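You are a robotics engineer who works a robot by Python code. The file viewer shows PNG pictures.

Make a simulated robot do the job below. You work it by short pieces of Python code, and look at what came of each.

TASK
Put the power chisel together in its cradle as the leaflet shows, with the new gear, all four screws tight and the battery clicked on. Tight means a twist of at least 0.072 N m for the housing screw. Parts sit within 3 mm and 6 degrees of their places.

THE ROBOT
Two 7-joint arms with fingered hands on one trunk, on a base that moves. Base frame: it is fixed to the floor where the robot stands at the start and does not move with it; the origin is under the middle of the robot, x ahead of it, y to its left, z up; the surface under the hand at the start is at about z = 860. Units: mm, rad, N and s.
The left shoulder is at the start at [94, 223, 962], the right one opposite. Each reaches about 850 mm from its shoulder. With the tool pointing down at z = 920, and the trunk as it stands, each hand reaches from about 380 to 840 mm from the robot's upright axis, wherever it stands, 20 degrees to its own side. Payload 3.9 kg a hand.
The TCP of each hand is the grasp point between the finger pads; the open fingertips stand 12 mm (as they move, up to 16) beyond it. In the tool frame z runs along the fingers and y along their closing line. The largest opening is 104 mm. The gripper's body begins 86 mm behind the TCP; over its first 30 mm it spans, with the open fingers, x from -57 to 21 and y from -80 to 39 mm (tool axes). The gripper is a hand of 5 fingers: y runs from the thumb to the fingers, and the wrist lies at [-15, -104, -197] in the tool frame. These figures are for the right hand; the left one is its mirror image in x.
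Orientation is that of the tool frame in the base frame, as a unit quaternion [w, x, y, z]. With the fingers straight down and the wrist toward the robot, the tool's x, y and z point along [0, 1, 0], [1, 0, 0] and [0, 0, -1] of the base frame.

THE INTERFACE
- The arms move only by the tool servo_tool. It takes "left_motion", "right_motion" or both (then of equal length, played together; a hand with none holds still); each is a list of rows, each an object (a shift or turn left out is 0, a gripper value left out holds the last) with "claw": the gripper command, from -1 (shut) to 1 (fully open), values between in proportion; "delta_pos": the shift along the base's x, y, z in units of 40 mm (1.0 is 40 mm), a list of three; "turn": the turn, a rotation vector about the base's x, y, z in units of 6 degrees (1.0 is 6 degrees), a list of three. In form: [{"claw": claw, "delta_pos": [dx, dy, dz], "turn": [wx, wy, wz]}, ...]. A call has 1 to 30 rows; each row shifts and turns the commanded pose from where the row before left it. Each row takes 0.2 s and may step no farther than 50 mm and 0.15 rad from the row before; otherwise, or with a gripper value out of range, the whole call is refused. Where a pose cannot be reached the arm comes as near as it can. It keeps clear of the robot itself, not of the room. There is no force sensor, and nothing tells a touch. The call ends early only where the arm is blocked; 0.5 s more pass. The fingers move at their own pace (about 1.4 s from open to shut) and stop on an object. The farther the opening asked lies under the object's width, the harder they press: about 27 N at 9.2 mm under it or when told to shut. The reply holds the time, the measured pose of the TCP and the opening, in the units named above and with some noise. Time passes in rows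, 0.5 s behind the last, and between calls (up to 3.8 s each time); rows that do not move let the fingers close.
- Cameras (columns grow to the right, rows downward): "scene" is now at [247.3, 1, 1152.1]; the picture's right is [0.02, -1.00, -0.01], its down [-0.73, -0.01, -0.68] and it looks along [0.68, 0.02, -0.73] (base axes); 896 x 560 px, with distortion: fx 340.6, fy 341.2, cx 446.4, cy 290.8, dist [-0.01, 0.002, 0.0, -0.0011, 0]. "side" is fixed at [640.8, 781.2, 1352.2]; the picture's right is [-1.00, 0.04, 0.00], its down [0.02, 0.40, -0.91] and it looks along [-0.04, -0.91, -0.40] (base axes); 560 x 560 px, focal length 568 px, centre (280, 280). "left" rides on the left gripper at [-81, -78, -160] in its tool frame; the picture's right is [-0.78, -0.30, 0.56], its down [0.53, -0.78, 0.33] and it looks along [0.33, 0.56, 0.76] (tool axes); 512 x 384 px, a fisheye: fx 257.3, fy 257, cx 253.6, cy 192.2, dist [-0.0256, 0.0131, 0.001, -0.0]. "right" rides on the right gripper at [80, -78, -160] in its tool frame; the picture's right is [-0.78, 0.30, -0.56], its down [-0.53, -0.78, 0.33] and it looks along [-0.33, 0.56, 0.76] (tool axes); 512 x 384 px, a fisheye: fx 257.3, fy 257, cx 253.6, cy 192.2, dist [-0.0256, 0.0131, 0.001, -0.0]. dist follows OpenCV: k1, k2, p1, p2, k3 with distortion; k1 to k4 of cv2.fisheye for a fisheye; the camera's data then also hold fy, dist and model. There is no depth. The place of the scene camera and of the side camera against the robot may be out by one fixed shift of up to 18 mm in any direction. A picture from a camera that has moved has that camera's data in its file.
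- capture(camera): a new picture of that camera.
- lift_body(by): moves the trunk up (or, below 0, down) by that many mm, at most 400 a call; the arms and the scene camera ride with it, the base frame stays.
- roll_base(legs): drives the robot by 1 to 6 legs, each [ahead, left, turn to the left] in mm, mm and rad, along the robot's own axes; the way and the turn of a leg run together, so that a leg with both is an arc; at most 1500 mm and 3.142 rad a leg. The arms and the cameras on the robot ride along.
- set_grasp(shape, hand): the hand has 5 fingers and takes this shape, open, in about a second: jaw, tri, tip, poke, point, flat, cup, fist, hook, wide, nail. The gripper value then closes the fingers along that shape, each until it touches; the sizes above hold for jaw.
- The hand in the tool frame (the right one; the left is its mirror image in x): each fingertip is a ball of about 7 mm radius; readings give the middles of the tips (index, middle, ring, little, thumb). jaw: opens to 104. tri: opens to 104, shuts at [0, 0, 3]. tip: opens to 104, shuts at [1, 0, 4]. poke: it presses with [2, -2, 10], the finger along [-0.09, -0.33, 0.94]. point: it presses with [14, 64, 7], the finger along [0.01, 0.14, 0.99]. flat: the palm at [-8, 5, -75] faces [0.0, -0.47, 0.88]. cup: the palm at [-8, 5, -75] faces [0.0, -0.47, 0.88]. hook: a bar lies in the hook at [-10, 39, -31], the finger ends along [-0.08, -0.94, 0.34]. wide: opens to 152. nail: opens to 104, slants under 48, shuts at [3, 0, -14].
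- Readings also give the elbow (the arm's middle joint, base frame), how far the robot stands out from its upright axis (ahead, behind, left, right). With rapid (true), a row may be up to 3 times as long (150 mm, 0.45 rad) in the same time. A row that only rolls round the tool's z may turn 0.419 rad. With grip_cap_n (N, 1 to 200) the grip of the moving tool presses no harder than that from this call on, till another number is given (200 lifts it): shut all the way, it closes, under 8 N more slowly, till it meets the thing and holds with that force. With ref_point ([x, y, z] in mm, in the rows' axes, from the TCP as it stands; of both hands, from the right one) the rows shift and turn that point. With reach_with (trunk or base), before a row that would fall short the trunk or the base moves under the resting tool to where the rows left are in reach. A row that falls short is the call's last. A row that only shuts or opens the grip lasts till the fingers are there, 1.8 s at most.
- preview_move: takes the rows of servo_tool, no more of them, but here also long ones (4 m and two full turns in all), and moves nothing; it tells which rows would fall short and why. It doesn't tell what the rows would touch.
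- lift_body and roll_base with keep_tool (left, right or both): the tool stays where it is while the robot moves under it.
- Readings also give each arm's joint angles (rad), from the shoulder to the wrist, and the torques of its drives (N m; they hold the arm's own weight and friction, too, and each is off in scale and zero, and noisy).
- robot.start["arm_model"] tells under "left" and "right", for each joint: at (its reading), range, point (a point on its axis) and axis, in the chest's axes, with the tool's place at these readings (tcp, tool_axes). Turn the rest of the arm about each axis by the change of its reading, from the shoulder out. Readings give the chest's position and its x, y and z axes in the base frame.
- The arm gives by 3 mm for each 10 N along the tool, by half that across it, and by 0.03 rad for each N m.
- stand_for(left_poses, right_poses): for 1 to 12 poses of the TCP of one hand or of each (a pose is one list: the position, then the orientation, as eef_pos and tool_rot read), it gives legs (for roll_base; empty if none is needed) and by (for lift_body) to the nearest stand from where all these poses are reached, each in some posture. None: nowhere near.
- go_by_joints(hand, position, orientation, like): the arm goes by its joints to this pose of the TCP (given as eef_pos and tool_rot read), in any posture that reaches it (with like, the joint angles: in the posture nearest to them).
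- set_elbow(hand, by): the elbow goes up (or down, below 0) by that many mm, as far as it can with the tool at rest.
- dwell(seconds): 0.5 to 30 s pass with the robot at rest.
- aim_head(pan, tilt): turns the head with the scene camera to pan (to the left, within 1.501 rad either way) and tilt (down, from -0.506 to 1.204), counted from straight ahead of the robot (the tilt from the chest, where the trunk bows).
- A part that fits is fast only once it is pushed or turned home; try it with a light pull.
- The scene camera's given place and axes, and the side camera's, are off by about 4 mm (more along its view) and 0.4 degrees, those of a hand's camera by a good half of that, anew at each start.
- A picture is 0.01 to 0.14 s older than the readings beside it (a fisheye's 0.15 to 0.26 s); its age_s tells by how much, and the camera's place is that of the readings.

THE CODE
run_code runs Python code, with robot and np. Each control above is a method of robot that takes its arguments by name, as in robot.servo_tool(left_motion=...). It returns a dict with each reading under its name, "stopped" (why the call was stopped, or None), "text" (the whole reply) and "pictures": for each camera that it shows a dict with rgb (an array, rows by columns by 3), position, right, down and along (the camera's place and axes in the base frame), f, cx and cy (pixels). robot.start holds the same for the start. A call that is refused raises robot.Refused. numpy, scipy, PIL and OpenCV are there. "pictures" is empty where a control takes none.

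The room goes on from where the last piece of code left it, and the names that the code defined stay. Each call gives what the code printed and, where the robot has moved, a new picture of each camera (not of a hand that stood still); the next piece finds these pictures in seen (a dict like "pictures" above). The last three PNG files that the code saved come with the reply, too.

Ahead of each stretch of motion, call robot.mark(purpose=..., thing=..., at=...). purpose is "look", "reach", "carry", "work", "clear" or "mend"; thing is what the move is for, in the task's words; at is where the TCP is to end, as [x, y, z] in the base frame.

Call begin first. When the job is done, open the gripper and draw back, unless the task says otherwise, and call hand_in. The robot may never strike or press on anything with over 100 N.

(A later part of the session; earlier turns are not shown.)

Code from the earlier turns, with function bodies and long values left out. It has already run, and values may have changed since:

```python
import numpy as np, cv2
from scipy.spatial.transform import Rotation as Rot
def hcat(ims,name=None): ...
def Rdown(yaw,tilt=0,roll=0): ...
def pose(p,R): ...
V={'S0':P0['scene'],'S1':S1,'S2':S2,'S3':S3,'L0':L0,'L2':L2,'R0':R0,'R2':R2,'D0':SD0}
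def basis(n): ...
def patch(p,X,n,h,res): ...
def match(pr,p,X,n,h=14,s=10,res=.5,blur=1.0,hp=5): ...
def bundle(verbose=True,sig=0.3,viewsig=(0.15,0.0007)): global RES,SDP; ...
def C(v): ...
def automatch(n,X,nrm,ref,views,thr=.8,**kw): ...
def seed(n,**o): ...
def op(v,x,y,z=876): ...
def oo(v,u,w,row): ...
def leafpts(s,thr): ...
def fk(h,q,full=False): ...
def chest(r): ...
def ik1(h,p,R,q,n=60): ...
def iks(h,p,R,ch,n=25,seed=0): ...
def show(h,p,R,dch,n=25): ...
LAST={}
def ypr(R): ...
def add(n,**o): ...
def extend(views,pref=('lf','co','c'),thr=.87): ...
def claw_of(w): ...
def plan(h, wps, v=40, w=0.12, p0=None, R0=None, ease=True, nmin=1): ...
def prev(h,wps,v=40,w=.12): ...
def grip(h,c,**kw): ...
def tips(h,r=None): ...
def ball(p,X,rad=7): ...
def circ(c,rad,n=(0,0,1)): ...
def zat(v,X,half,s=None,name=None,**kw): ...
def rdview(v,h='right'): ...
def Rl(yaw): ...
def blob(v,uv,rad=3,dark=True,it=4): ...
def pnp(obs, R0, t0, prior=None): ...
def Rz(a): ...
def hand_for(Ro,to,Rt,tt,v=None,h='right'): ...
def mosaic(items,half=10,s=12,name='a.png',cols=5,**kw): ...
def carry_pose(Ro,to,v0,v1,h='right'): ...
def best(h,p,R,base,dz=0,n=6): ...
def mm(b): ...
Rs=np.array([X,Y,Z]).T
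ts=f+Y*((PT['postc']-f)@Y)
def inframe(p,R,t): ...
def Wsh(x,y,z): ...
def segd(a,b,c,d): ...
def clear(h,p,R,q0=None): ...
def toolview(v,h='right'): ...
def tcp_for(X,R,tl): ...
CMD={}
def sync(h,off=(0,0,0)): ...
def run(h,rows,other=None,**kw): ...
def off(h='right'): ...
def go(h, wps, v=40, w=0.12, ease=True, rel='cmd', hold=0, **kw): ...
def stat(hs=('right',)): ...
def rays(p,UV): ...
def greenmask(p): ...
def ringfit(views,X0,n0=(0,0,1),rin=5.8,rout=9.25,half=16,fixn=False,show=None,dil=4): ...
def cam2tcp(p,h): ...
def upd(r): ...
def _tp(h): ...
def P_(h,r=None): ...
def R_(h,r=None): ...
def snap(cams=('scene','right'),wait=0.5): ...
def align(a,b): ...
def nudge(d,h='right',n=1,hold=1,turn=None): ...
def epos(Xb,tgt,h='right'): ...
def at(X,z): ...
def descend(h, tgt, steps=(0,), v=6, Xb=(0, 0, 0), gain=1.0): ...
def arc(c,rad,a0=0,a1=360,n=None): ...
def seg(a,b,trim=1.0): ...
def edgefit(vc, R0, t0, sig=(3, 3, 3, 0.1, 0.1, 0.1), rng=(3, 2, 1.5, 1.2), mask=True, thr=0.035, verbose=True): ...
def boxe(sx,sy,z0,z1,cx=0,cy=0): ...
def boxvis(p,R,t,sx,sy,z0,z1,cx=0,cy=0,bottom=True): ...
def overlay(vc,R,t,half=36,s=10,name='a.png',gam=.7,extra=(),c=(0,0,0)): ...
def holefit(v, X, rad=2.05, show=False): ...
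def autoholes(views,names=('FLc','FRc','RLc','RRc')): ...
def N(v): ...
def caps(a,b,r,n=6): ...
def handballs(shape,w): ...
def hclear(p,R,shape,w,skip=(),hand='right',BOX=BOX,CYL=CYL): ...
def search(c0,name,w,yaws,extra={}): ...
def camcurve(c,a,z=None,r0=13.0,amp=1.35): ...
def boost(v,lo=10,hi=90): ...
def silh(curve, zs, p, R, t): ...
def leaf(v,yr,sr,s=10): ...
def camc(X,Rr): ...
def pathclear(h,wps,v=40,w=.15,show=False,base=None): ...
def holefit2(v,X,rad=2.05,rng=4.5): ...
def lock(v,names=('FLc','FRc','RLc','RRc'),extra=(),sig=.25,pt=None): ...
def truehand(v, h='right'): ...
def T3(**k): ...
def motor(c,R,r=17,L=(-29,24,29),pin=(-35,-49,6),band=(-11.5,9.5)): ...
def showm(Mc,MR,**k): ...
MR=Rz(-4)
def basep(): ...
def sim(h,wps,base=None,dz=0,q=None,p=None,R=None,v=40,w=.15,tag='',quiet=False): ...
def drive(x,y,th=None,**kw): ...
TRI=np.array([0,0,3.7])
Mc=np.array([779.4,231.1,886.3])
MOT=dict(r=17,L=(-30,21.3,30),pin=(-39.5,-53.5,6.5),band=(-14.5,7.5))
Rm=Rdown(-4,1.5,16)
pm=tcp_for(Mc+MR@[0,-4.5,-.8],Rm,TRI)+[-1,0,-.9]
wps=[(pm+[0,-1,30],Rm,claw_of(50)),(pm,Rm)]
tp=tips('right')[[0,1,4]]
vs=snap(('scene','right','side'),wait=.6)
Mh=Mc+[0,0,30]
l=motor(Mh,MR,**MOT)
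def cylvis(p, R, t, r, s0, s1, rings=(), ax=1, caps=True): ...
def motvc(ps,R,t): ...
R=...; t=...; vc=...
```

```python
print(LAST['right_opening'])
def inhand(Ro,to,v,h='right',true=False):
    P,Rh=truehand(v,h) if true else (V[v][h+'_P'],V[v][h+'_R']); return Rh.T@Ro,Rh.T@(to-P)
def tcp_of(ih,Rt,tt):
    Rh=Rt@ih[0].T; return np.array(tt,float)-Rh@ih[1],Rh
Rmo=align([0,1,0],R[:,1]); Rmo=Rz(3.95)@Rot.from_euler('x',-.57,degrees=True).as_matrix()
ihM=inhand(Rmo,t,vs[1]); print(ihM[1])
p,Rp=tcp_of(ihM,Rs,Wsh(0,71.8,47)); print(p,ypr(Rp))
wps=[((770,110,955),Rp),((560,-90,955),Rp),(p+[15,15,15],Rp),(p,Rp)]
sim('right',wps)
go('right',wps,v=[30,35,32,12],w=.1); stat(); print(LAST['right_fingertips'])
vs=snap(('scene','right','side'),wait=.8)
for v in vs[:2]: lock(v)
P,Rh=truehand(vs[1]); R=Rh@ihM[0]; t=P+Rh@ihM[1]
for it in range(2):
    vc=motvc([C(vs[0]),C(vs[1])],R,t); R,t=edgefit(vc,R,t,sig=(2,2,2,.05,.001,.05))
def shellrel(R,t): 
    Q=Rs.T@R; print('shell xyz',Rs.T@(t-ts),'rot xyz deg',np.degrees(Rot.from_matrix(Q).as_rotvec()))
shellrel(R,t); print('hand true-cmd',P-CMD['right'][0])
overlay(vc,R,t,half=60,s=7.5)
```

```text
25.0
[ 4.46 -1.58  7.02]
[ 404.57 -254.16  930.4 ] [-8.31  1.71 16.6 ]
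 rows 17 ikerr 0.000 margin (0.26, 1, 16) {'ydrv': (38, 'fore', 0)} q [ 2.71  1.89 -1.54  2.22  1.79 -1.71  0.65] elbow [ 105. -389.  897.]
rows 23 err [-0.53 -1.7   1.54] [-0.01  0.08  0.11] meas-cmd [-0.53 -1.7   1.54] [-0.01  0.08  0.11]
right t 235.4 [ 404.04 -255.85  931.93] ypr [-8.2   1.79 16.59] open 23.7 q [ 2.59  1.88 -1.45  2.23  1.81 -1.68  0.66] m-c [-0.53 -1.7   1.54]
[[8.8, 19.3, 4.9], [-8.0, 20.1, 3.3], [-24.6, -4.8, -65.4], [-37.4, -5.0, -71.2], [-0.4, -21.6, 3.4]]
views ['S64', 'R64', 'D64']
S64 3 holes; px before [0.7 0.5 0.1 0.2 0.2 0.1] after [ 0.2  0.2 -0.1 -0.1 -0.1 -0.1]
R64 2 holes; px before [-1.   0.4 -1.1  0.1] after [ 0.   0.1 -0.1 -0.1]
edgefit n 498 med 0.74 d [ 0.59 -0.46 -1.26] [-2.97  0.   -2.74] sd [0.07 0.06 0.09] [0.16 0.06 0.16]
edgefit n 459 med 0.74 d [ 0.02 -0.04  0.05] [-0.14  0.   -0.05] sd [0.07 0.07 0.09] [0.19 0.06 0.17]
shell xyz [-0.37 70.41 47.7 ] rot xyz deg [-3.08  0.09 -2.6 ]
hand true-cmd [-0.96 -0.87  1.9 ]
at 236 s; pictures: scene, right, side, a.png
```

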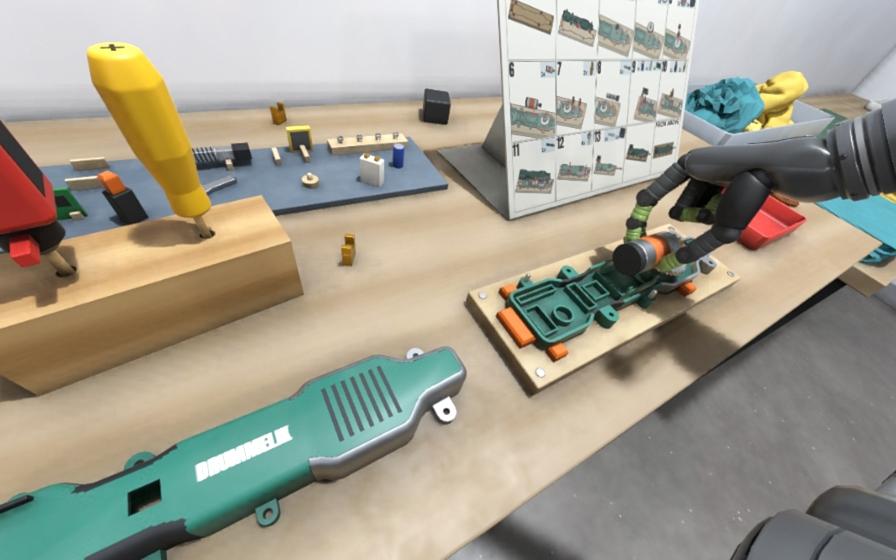

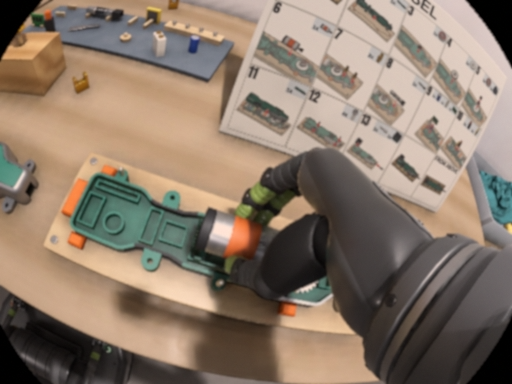

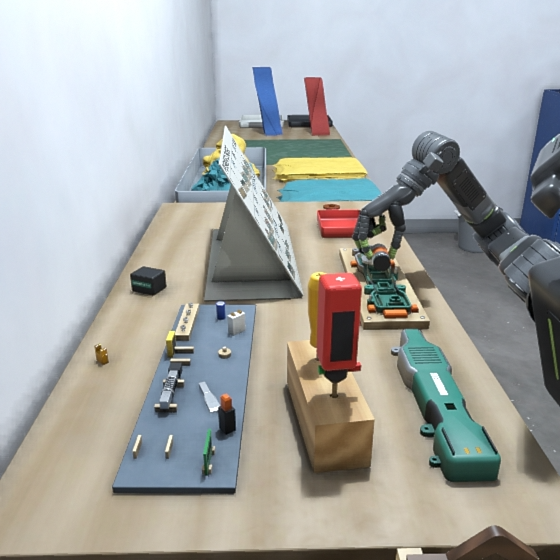

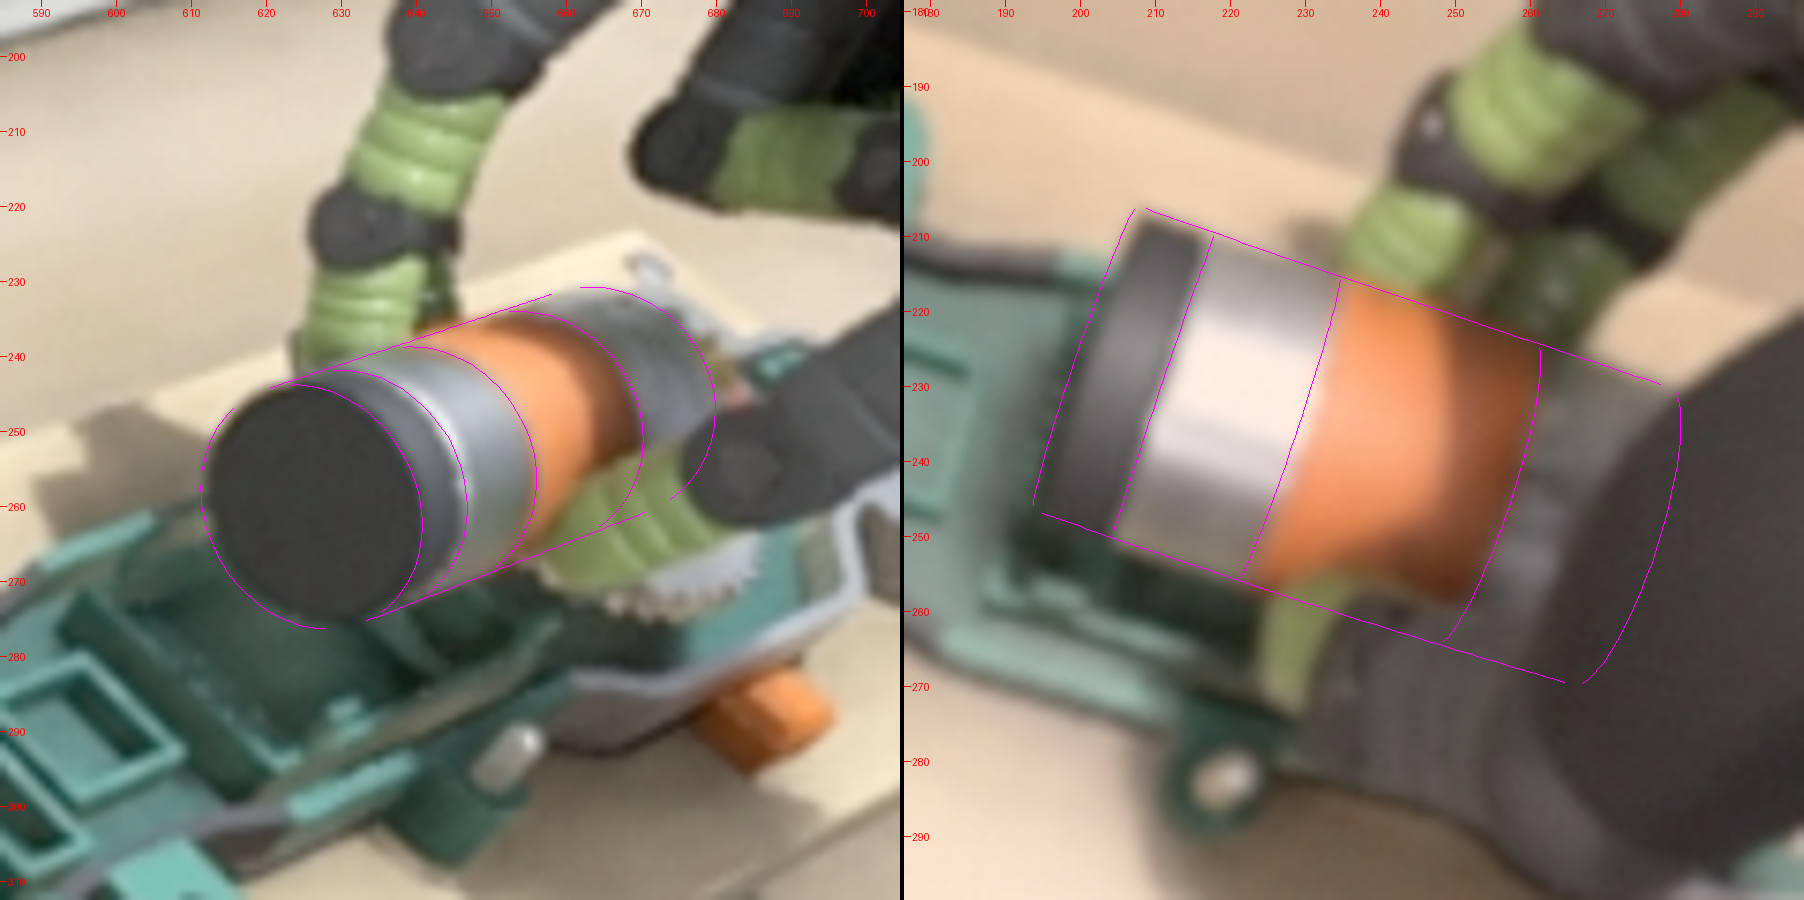

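```python
def fixpose(R,t,Rt,tt,v,h='right'):
    P,Rh=truehand(v,h); D=Rt@R.T; return CMD[h][0]+(np.array(tt)+D@(P-t)-P), D@CMD[h][1]
def measure_motor(R,t,cams=('scene','right'),wait=.5,show=True):
    vs=snap(cams,wait=wait)
    for v in vs: lock(v)
    for it in range(2):
        vc=motvc([C(v) for v in vs],R,t); R,t=edgefit(vc,R,t,sig=(2,2,3,.05,.001,.05),verbose=False,rng=(4,3,2,1.5) if it==0 else (2,1.2))
    shellrel(R,t); print('hand true-cmd',truehand(vs[1])[0]-CMD['right'][0],'open',LAST['right_opening'])
    if show: overlay(vc,R,t,half=60,s=7.5)
    return vs,R,t
p,Rp=fixpose(R,t,Rs,Wsh(0,72.1,40),vs[1])
go('right',[(p,Rp),(p+[0,0,-6],Rp)],v=5,w=.04,hold=1)
vs,R,t=measure_motor(Rs,Wsh(0,72.1,34))
```

```text
rows 5 err [ 0.33 -0.55  0.96] [ 0.02 -0.19  0.17] meas-cmd [ 0.33 -0.55  0.96] [ 0.02 -0.19  0.17]
views ['S65', 'R65']
S65 4 holes; px before [0.7 0.6 0.7 0.5 0.1 0.2 0.2 0.1] after [ 0.2  0.2  0.2  0.1 -0.2 -0.1 -0.1 -0.1]
R65 2 holes; px before [0.1 0.7 0.3 0.2] after [-0.1  0.1  0.1 -0.1]
shell xyz [ 0.28 71.88 34.62] rot xyz deg [ 0.07 -0.    0.32]
hand true-cmd [-0.18 -1.    1.63] open 24.3
at 238 s; pictures: scene, right, side, a.png
```

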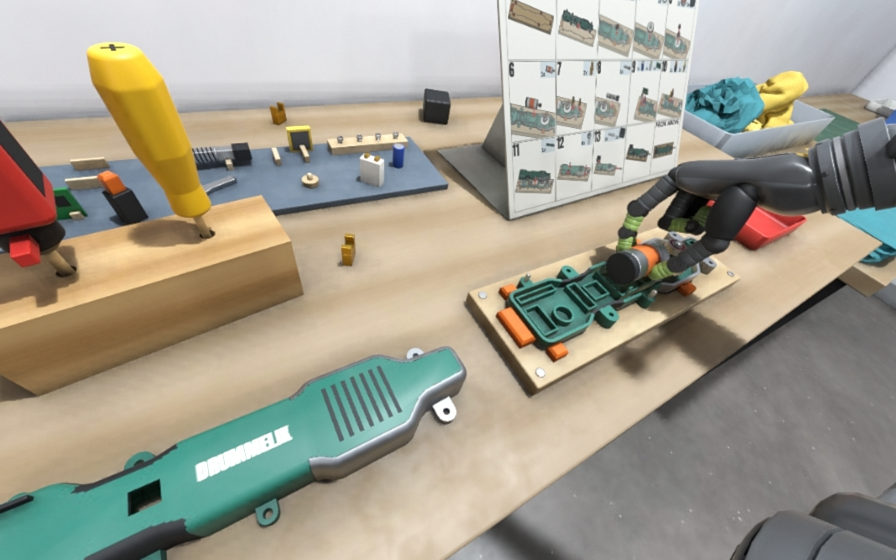

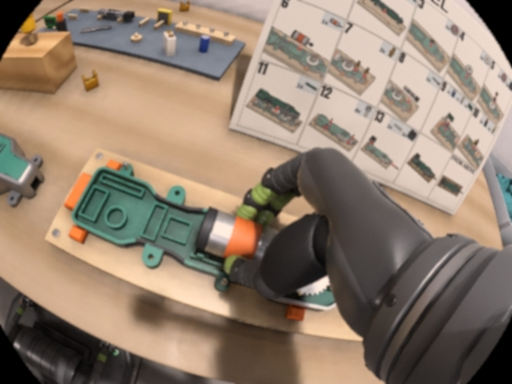

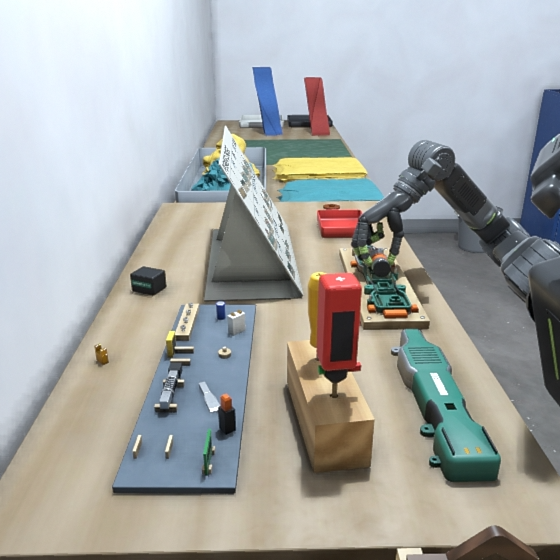

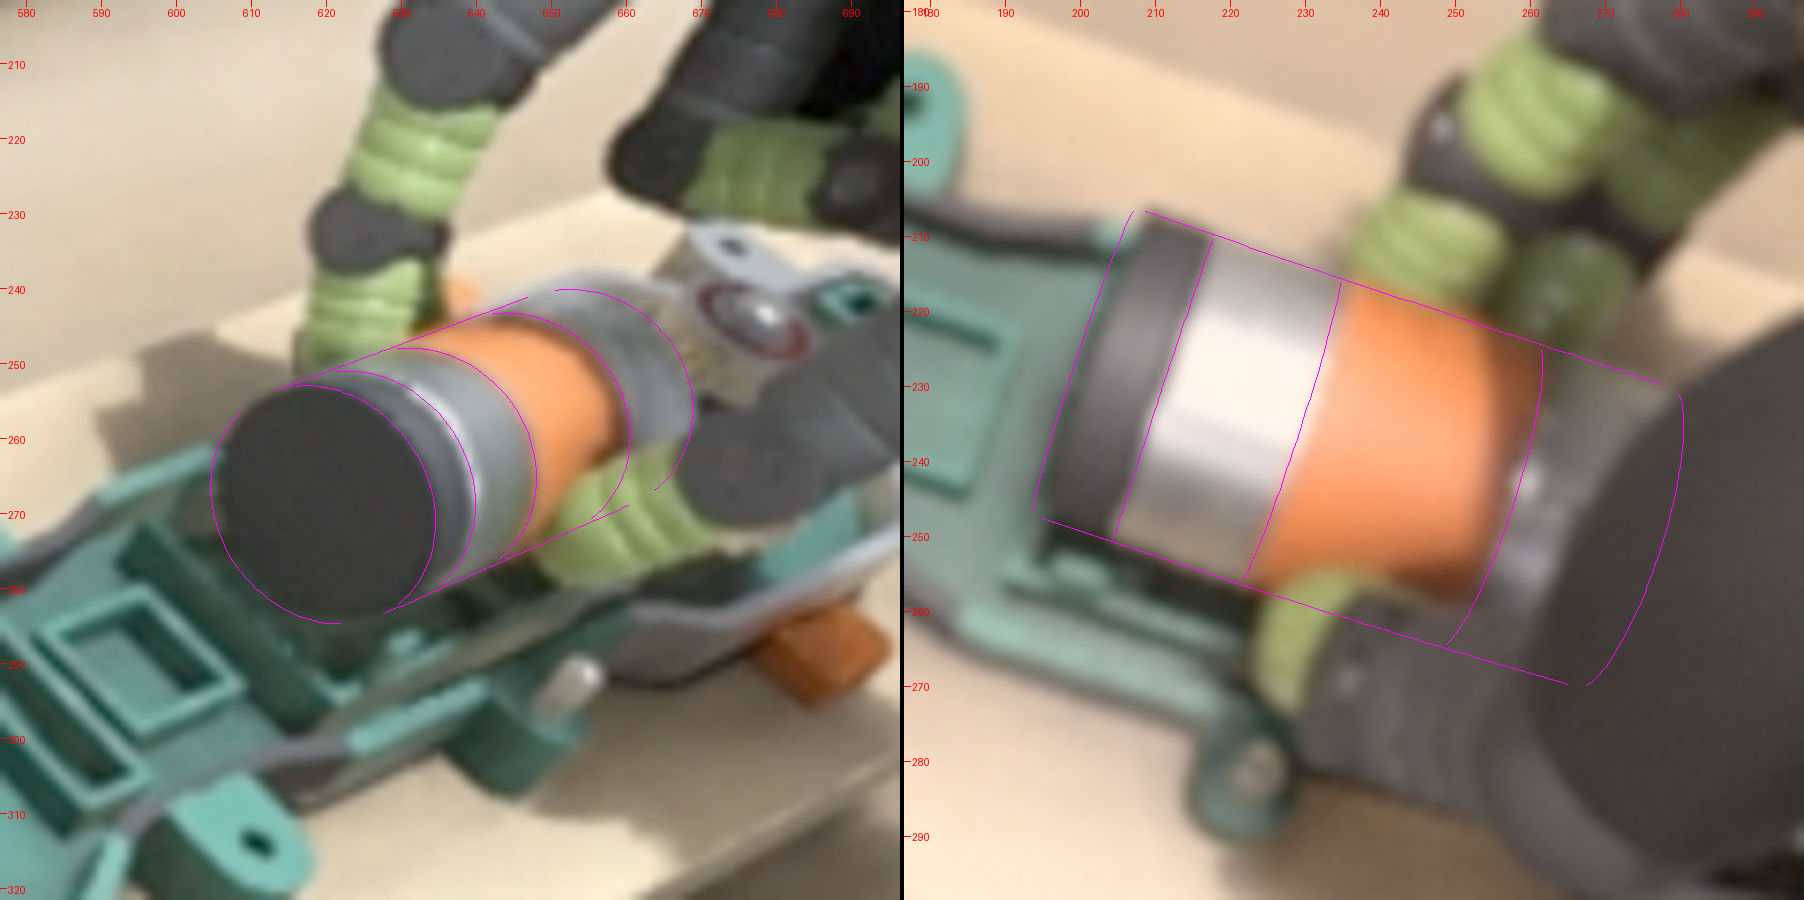

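```python
nudge([-.3,0.1,-8],n=3,hold=1)
vs,R,t=measure_motor(Rs,Wsh(0,72.1,27.5)); print(LAST['right_joint torques'])
```

```text
views ['S66', 'R66']
S66 3 holes; px before [0.6 0.5 0.  0.2 0.2 0.2] after [ 0.2  0.2 -0.2 -0.1 -0.  -0.1]
R66 2 holes; px before [-1.5  1.5 -1.3  1.3] after [-0.1  0.   0.  -0. ]
shell xyz [ 0.92 71.28 27.54] rot xyz deg [-7.77 -0.    1.22]
hand true-cmd [ 0.05 -0.53  3.74] open 24.5
[2.23, -4.96, 4.03, -0.56, -0.08, 0.42, -0.06]
at 240 s; pictures: scene, right, side, a.png
```

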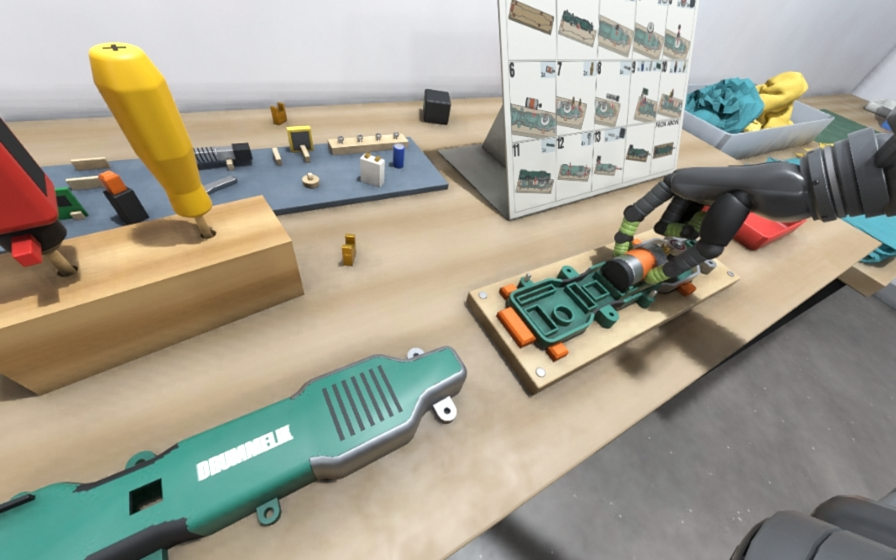

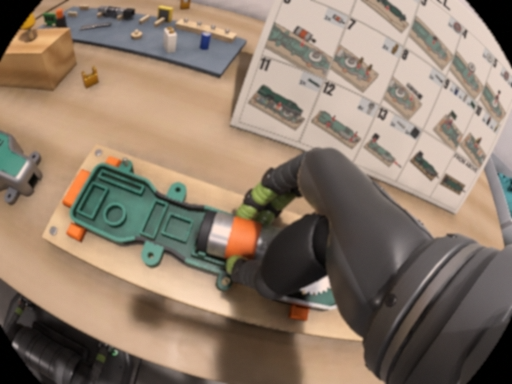

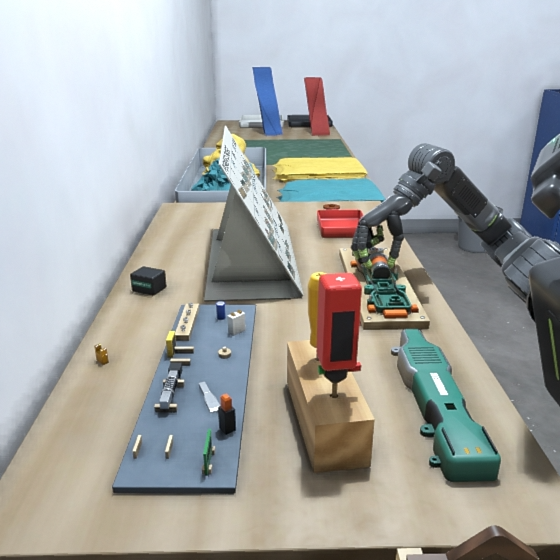

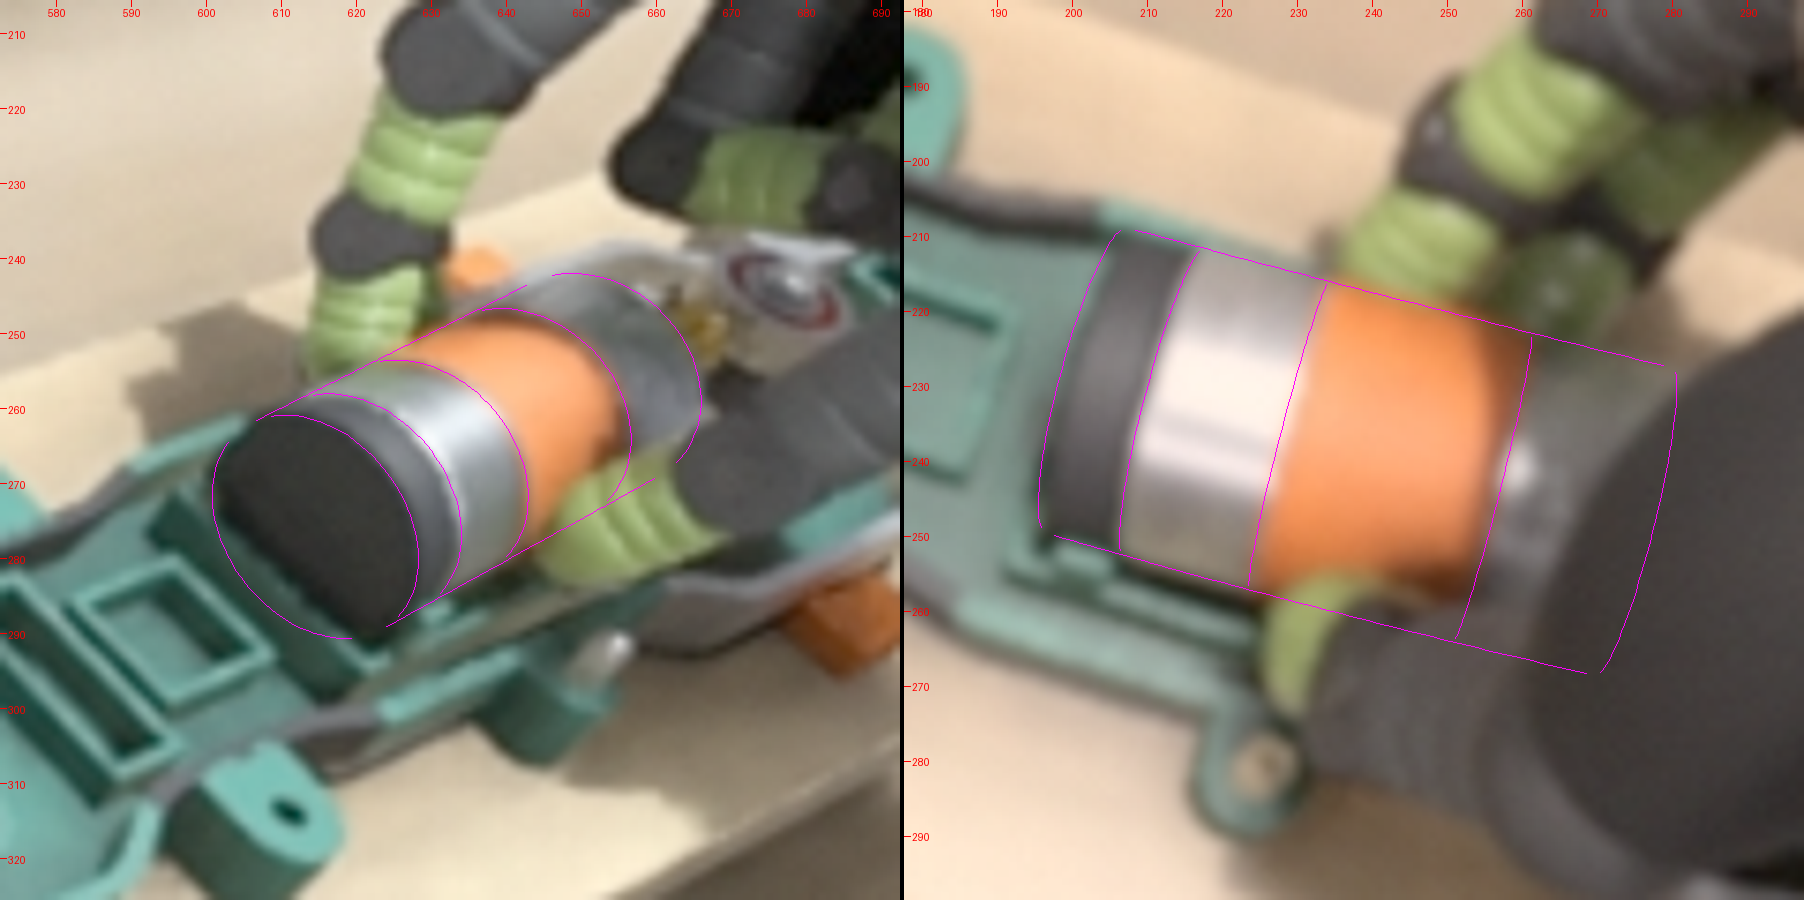

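```python
Rx=lambda a:Rot.from_euler('x',a,degrees=True).as_matrix(); Ry=lambda a:Rot.from_euler('y',a,degrees=True).as_matrix()
p1,R1=fixpose(R,t,Rs@Rx(-4.5),Wsh(0.3,73.2,30),vs[1]); p1[2]+=2.0
p2,R2=fixpose(R,t,Rs@Rx(-1),Wsh(0.3,72.7,26.5),vs[1]); p2[2]+=2.0
print(p1-CMD['right'][0],p2-CMD['right'][0])
go('right',[(p1,R1)],v=3,w=.04,hold=1); go('right',[(p2,R2)],v=2,w=.04,hold=1)
vs,R,t=measure_motor(Rs@Rx(-2),Wsh(0,72.6,26.5)); print(LAST['right_joint torques'])
```

```text
[-0.7   1.56  4.16] [-0.72  0.68  0.33]
rows 2 err [ 1.04 -1.15  2.  ] [-0.35 -0.07 -0.07] meas-cmd [ 1.04 -1.15  2.  ] [-0.35 -0.07 -0.07]
rows 2 err [-0.09 -0.83  1.51] [-0.25 -0.12 -0.2 ] meas-cmd [-0.09 -0.83  1.51] [-0.25 -0.12 -0.2 ]
views ['S67', 'R67']
S67 2 holes; px before [ 0.5 -0.2  0.7 -0.1] after [-0.1 -0.1  0.2  0. ]
R67 2 holes; px before [1.1 0.3 1.4 0.3] after [-0.1 -0.   0.2  0. ]
shell xyz [-0.58 71.41 27.71] rot xyz deg [1.98 0.02 1.4 ]
hand true-cmd [-0.27 -2.03  1.43] open 24.0
[2.69, -6.69, 5.13, -0.05, 0.41, 1.45, 0.01]
at 242 s; pictures: scene, right, side, a.png
```

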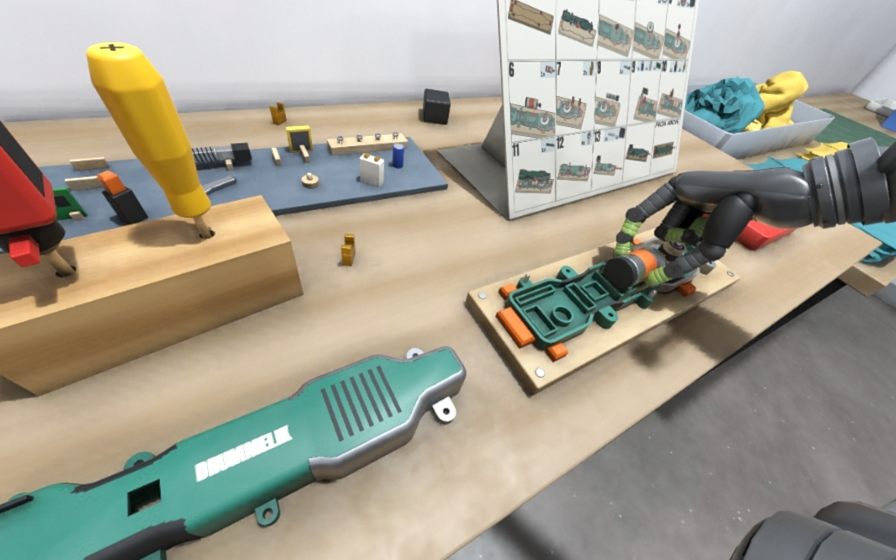

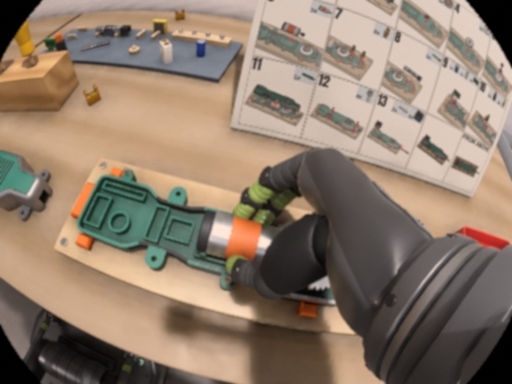

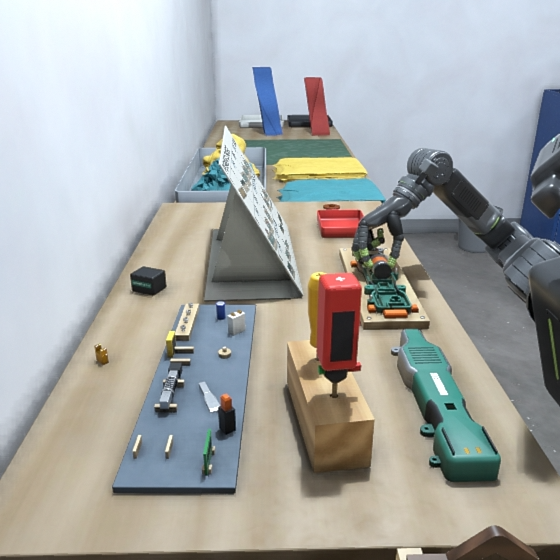

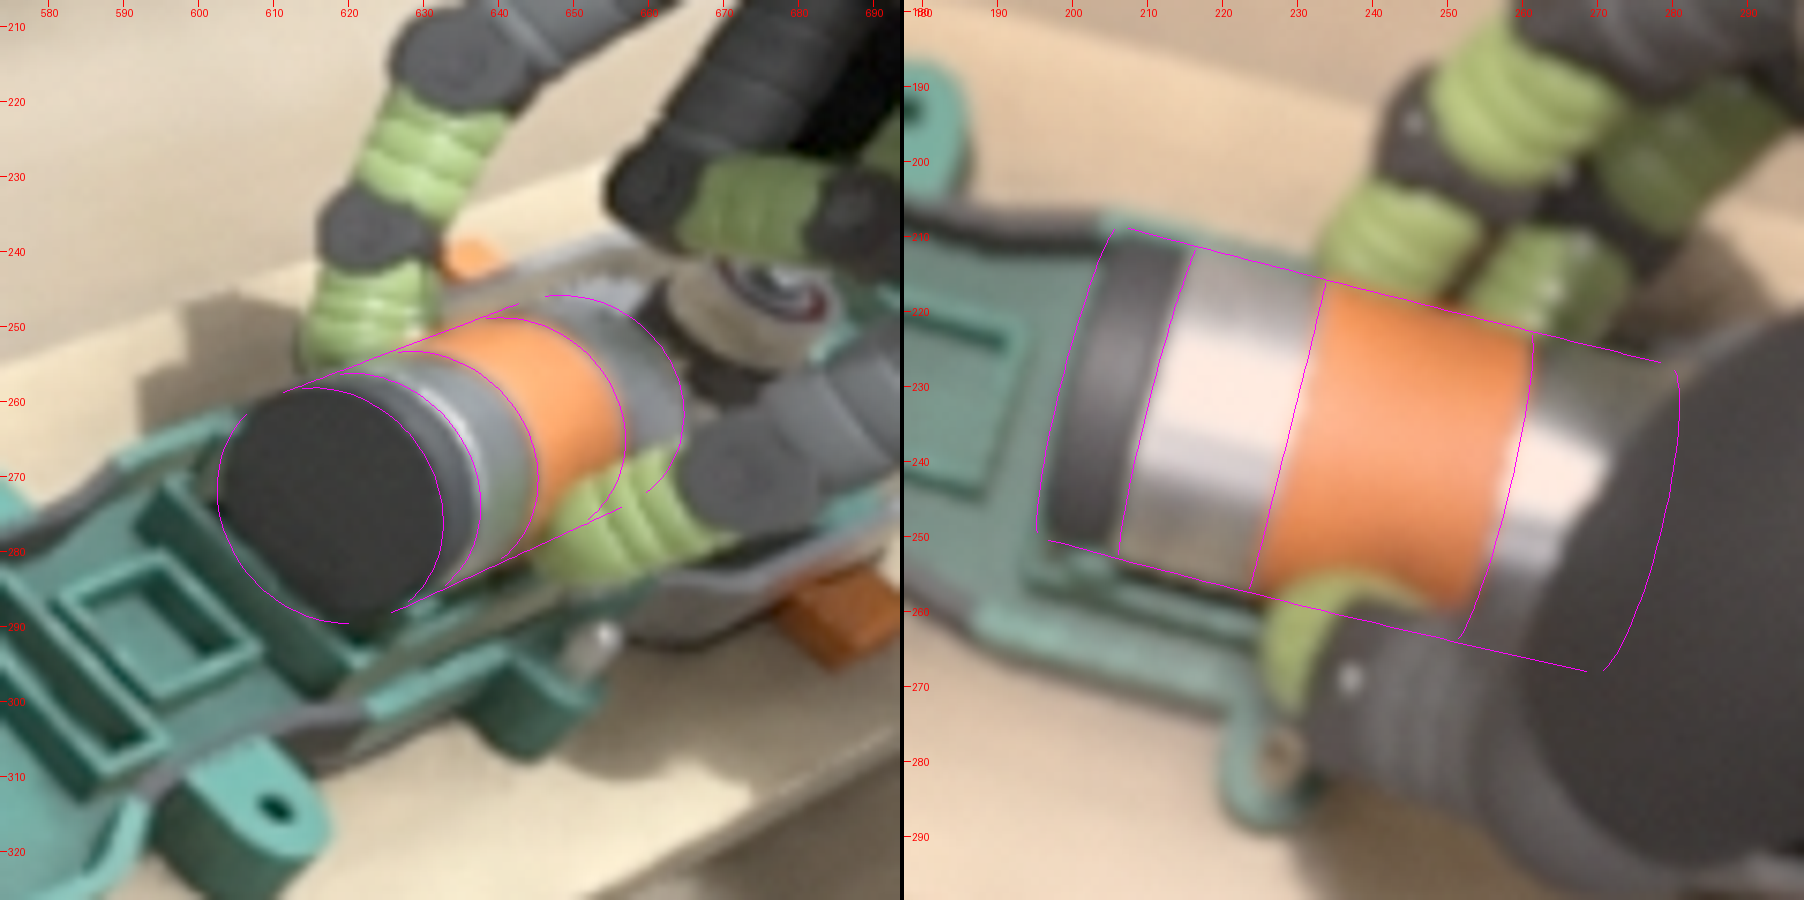

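```python
nudge([.4,0.1,-5],n=3,hold=1,turn=[-1.8,0,-1])
vs,R,t=measure_motor(Rs,Wsh(0,71.6,23.3)); print(LAST['right_joint torques'])
```

```text
views ['S68', 'R68']
S68 2 holes; px before [ 0.4 -0.3  0.7 -0.2] after [-0.1 -0.1  0.2  0. ]
R68 2 holes; px before [0.2 1.3 0.5 1.4] after [-0.1 -0.1  0.1  0.1]
shell xyz [ 0.2  71.77 25.18] rot xyz deg [-1.73  0.   -0.38]
hand true-cmd [-0.35 -2.09  4.68] open 24.9
[0.49, -5.35, 2.84, 0.53, 0.42, -0.2, -0.03]
at 244 s; pictures: scene, side, a.png
```

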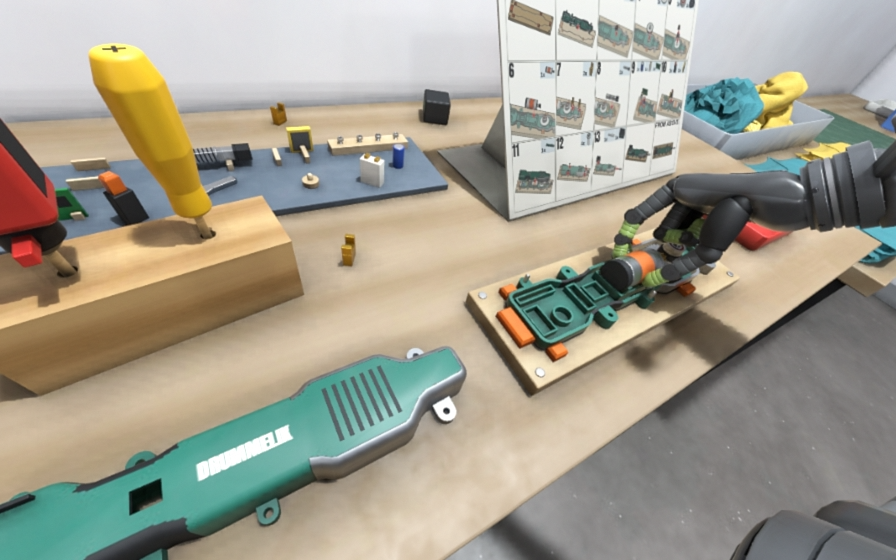

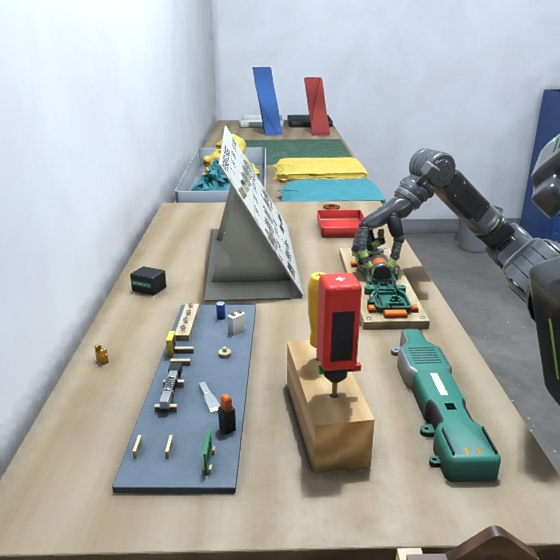

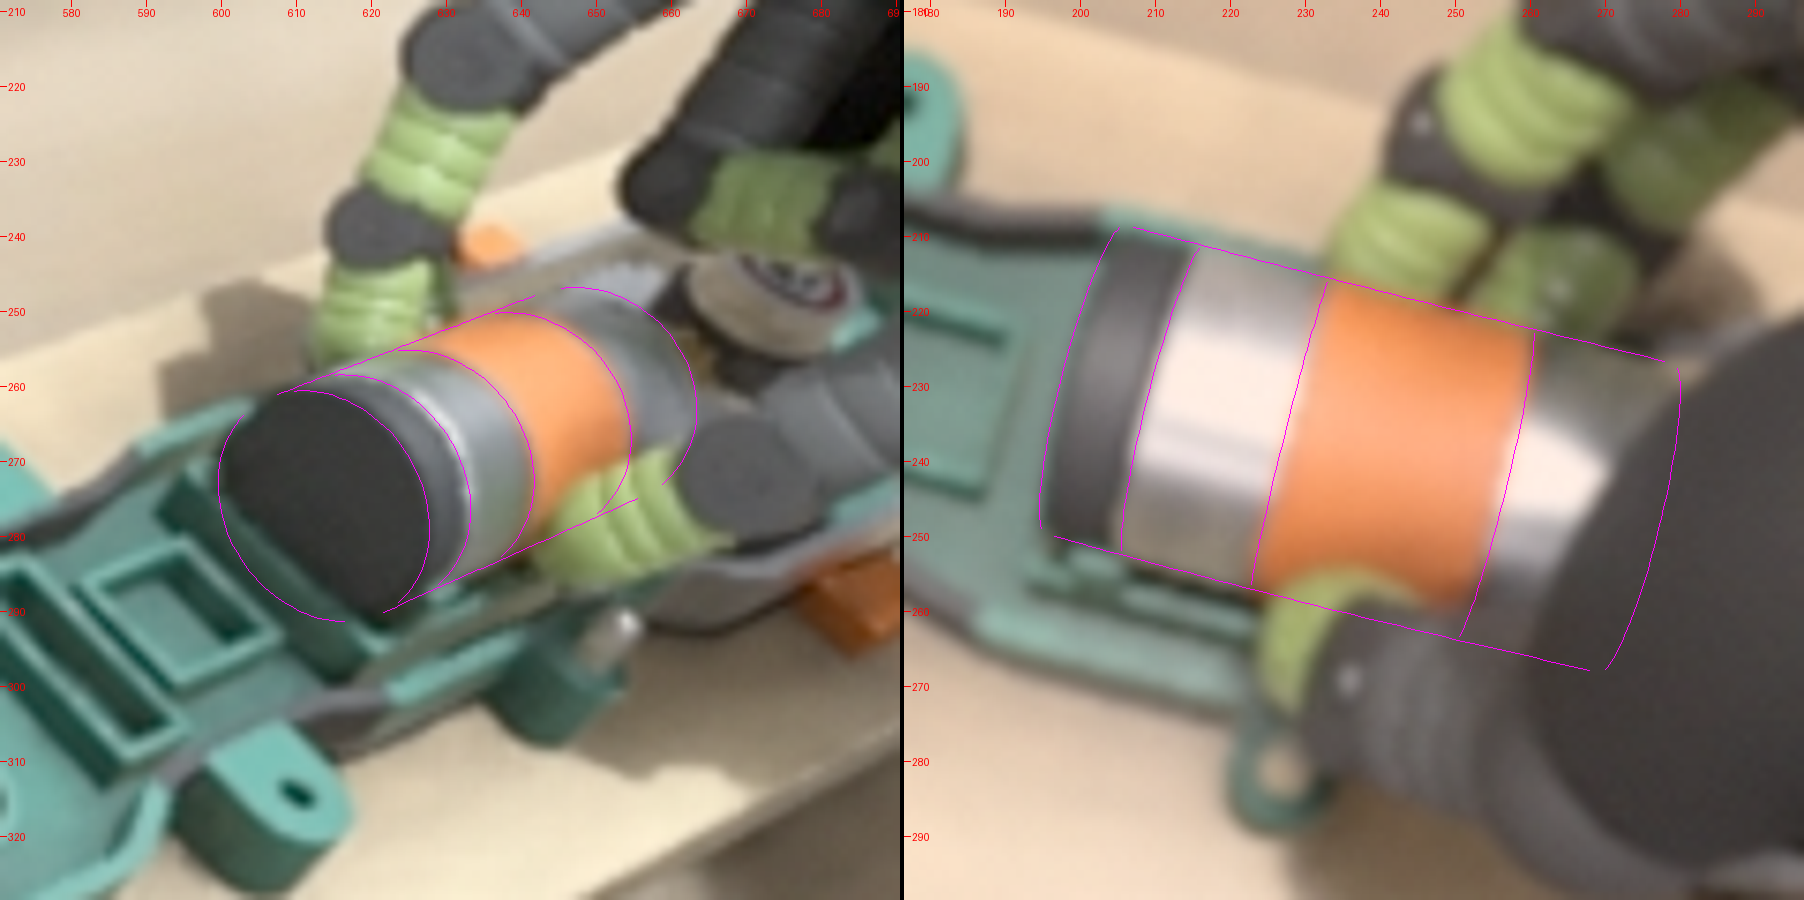

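```python
robot.mark(purpose='work',thing='motor',at=[float(x) for x in CMD['right'][0]+[0,0,-3]])
nudge([0,0,-3],n=2,hold=2,turn=[1.5,0,0])
vs,R,t=measure_motor(Rs,Wsh(0,71.6,24)); print(LAST['right_joint torques'],LAST['right_fingertips'])
```

```text
views ['S69', 'R69']
S69 2 holes; px before [ 0.4 -0.2  0.6 -0.1] after [-0.1 -0.1  0.2  0. ]
R69 2 holes; px before [0.9 1.7 1.  1.6] after [-0.1  0.   0.1  0. ]
shell xyz [ 0.26 71.8  25.19] rot xyz deg [-1.34  0.   -1.02]
hand true-cmd [-0.04 -2.61  7.33] open 24.9
[-1.39, -4.61, 0.76, 1.48, 0.44, -1.25, -0.1] [[9.9, 17.5, 4.2], [-8.3, 18.7, 3.4], [-24.6, -4.8, -65.4], [-37.4, -5.0, -71.2], [1.1, -22.8, 2.8]]
at 245 s; pictures: scene, side, a.png
```

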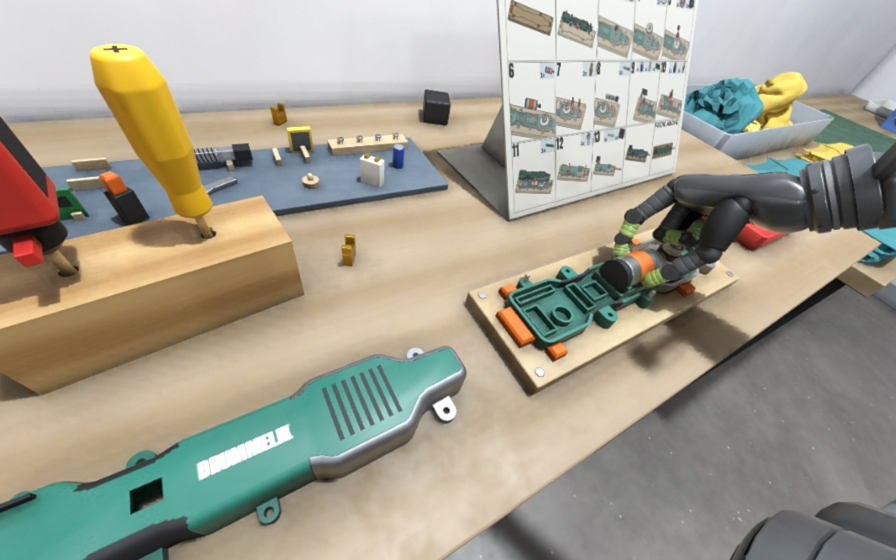

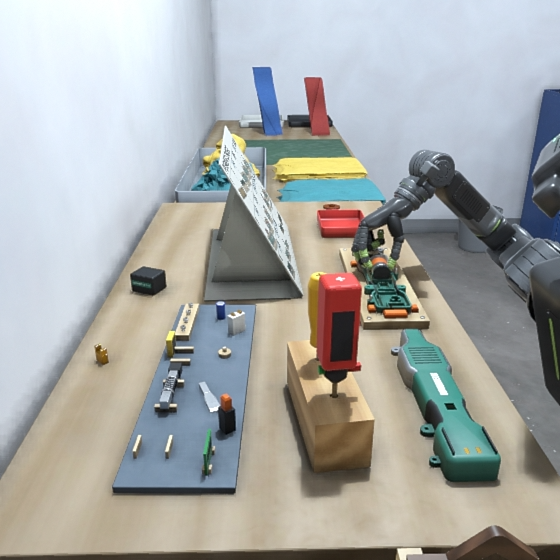

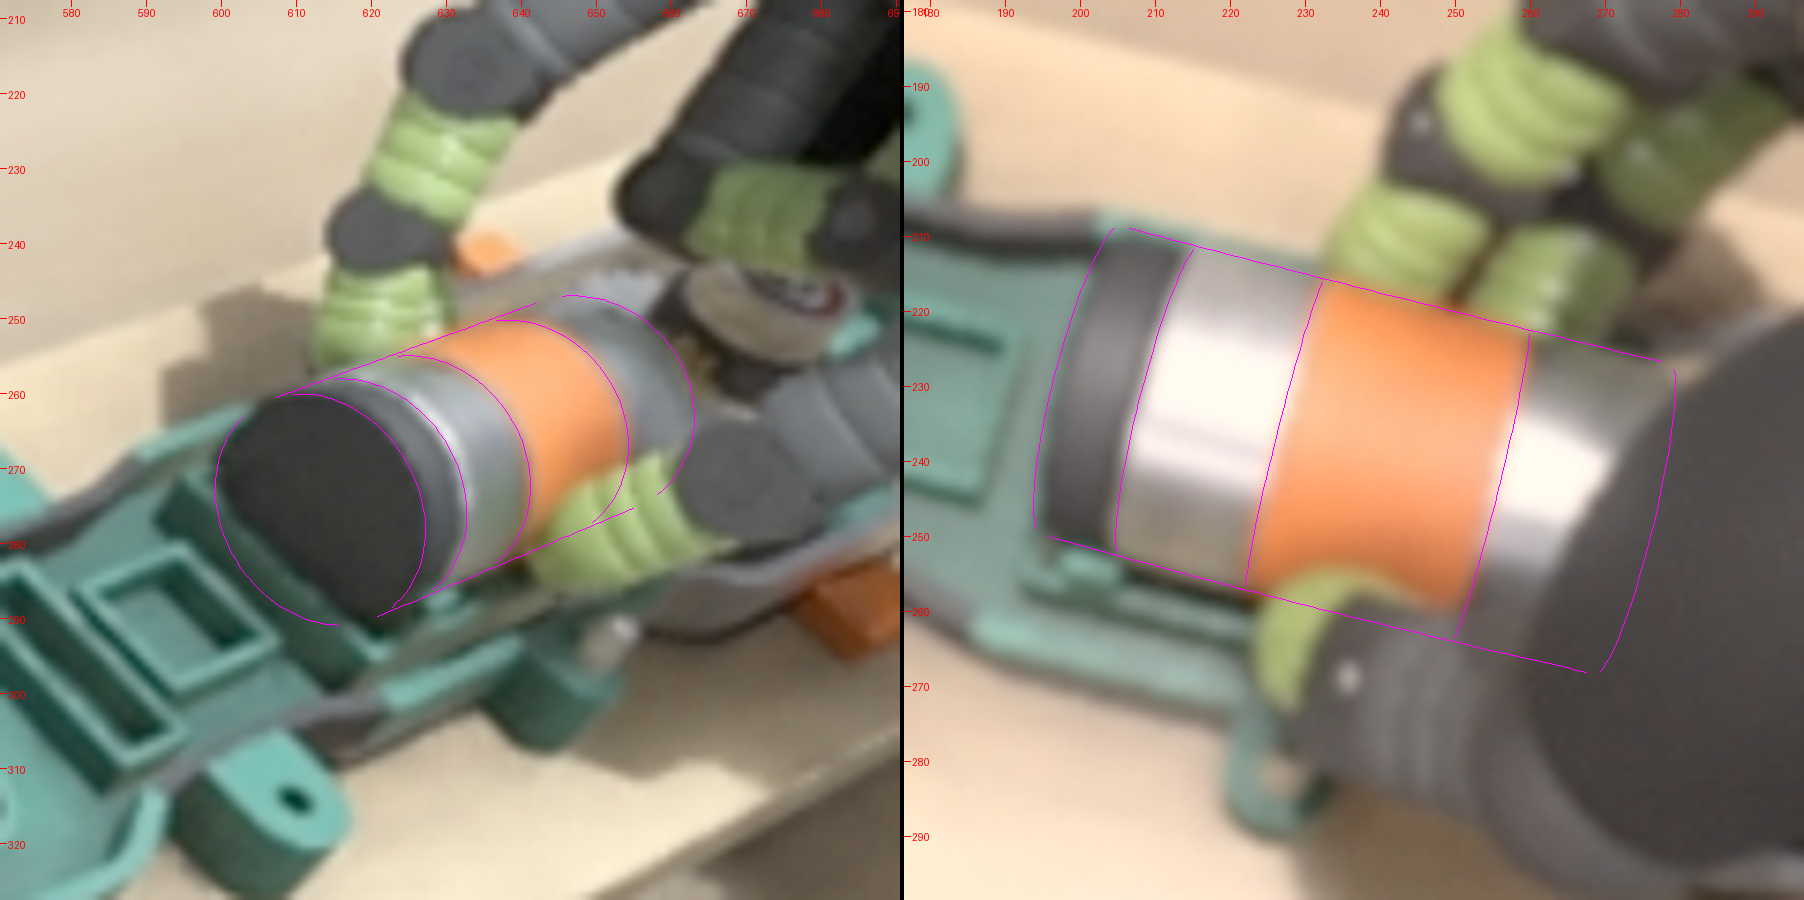

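```python
nudge([0,-.5,8],n=3,hold=1)
vs,R,t=measure_motor(Rs,Wsh(0,71.6,25.5)); print(LAST['right_joint torques'])
```

```text
views ['S70', 'R70']
S70 2 holes; px before [ 0.3 -0.2  0.6 -0.3] after [-0.1 -0.   0.2 -0. ]
R70 2 holes; px before [1.2 0.6 1.5 0.3] after [-0.1  0.1  0.1 -0. ]
shell xyz [-0.4  72.03 27.13] rot xyz deg [ 0.53 -0.   -0.28]
hand true-cmd [-0.37 -1.5   0.42] open 23.9
[2.01, -6.38, 4.52, 0.39, 0.71, 1.31, 0.09]
at 246 s; pictures: scene, side, a.png
```

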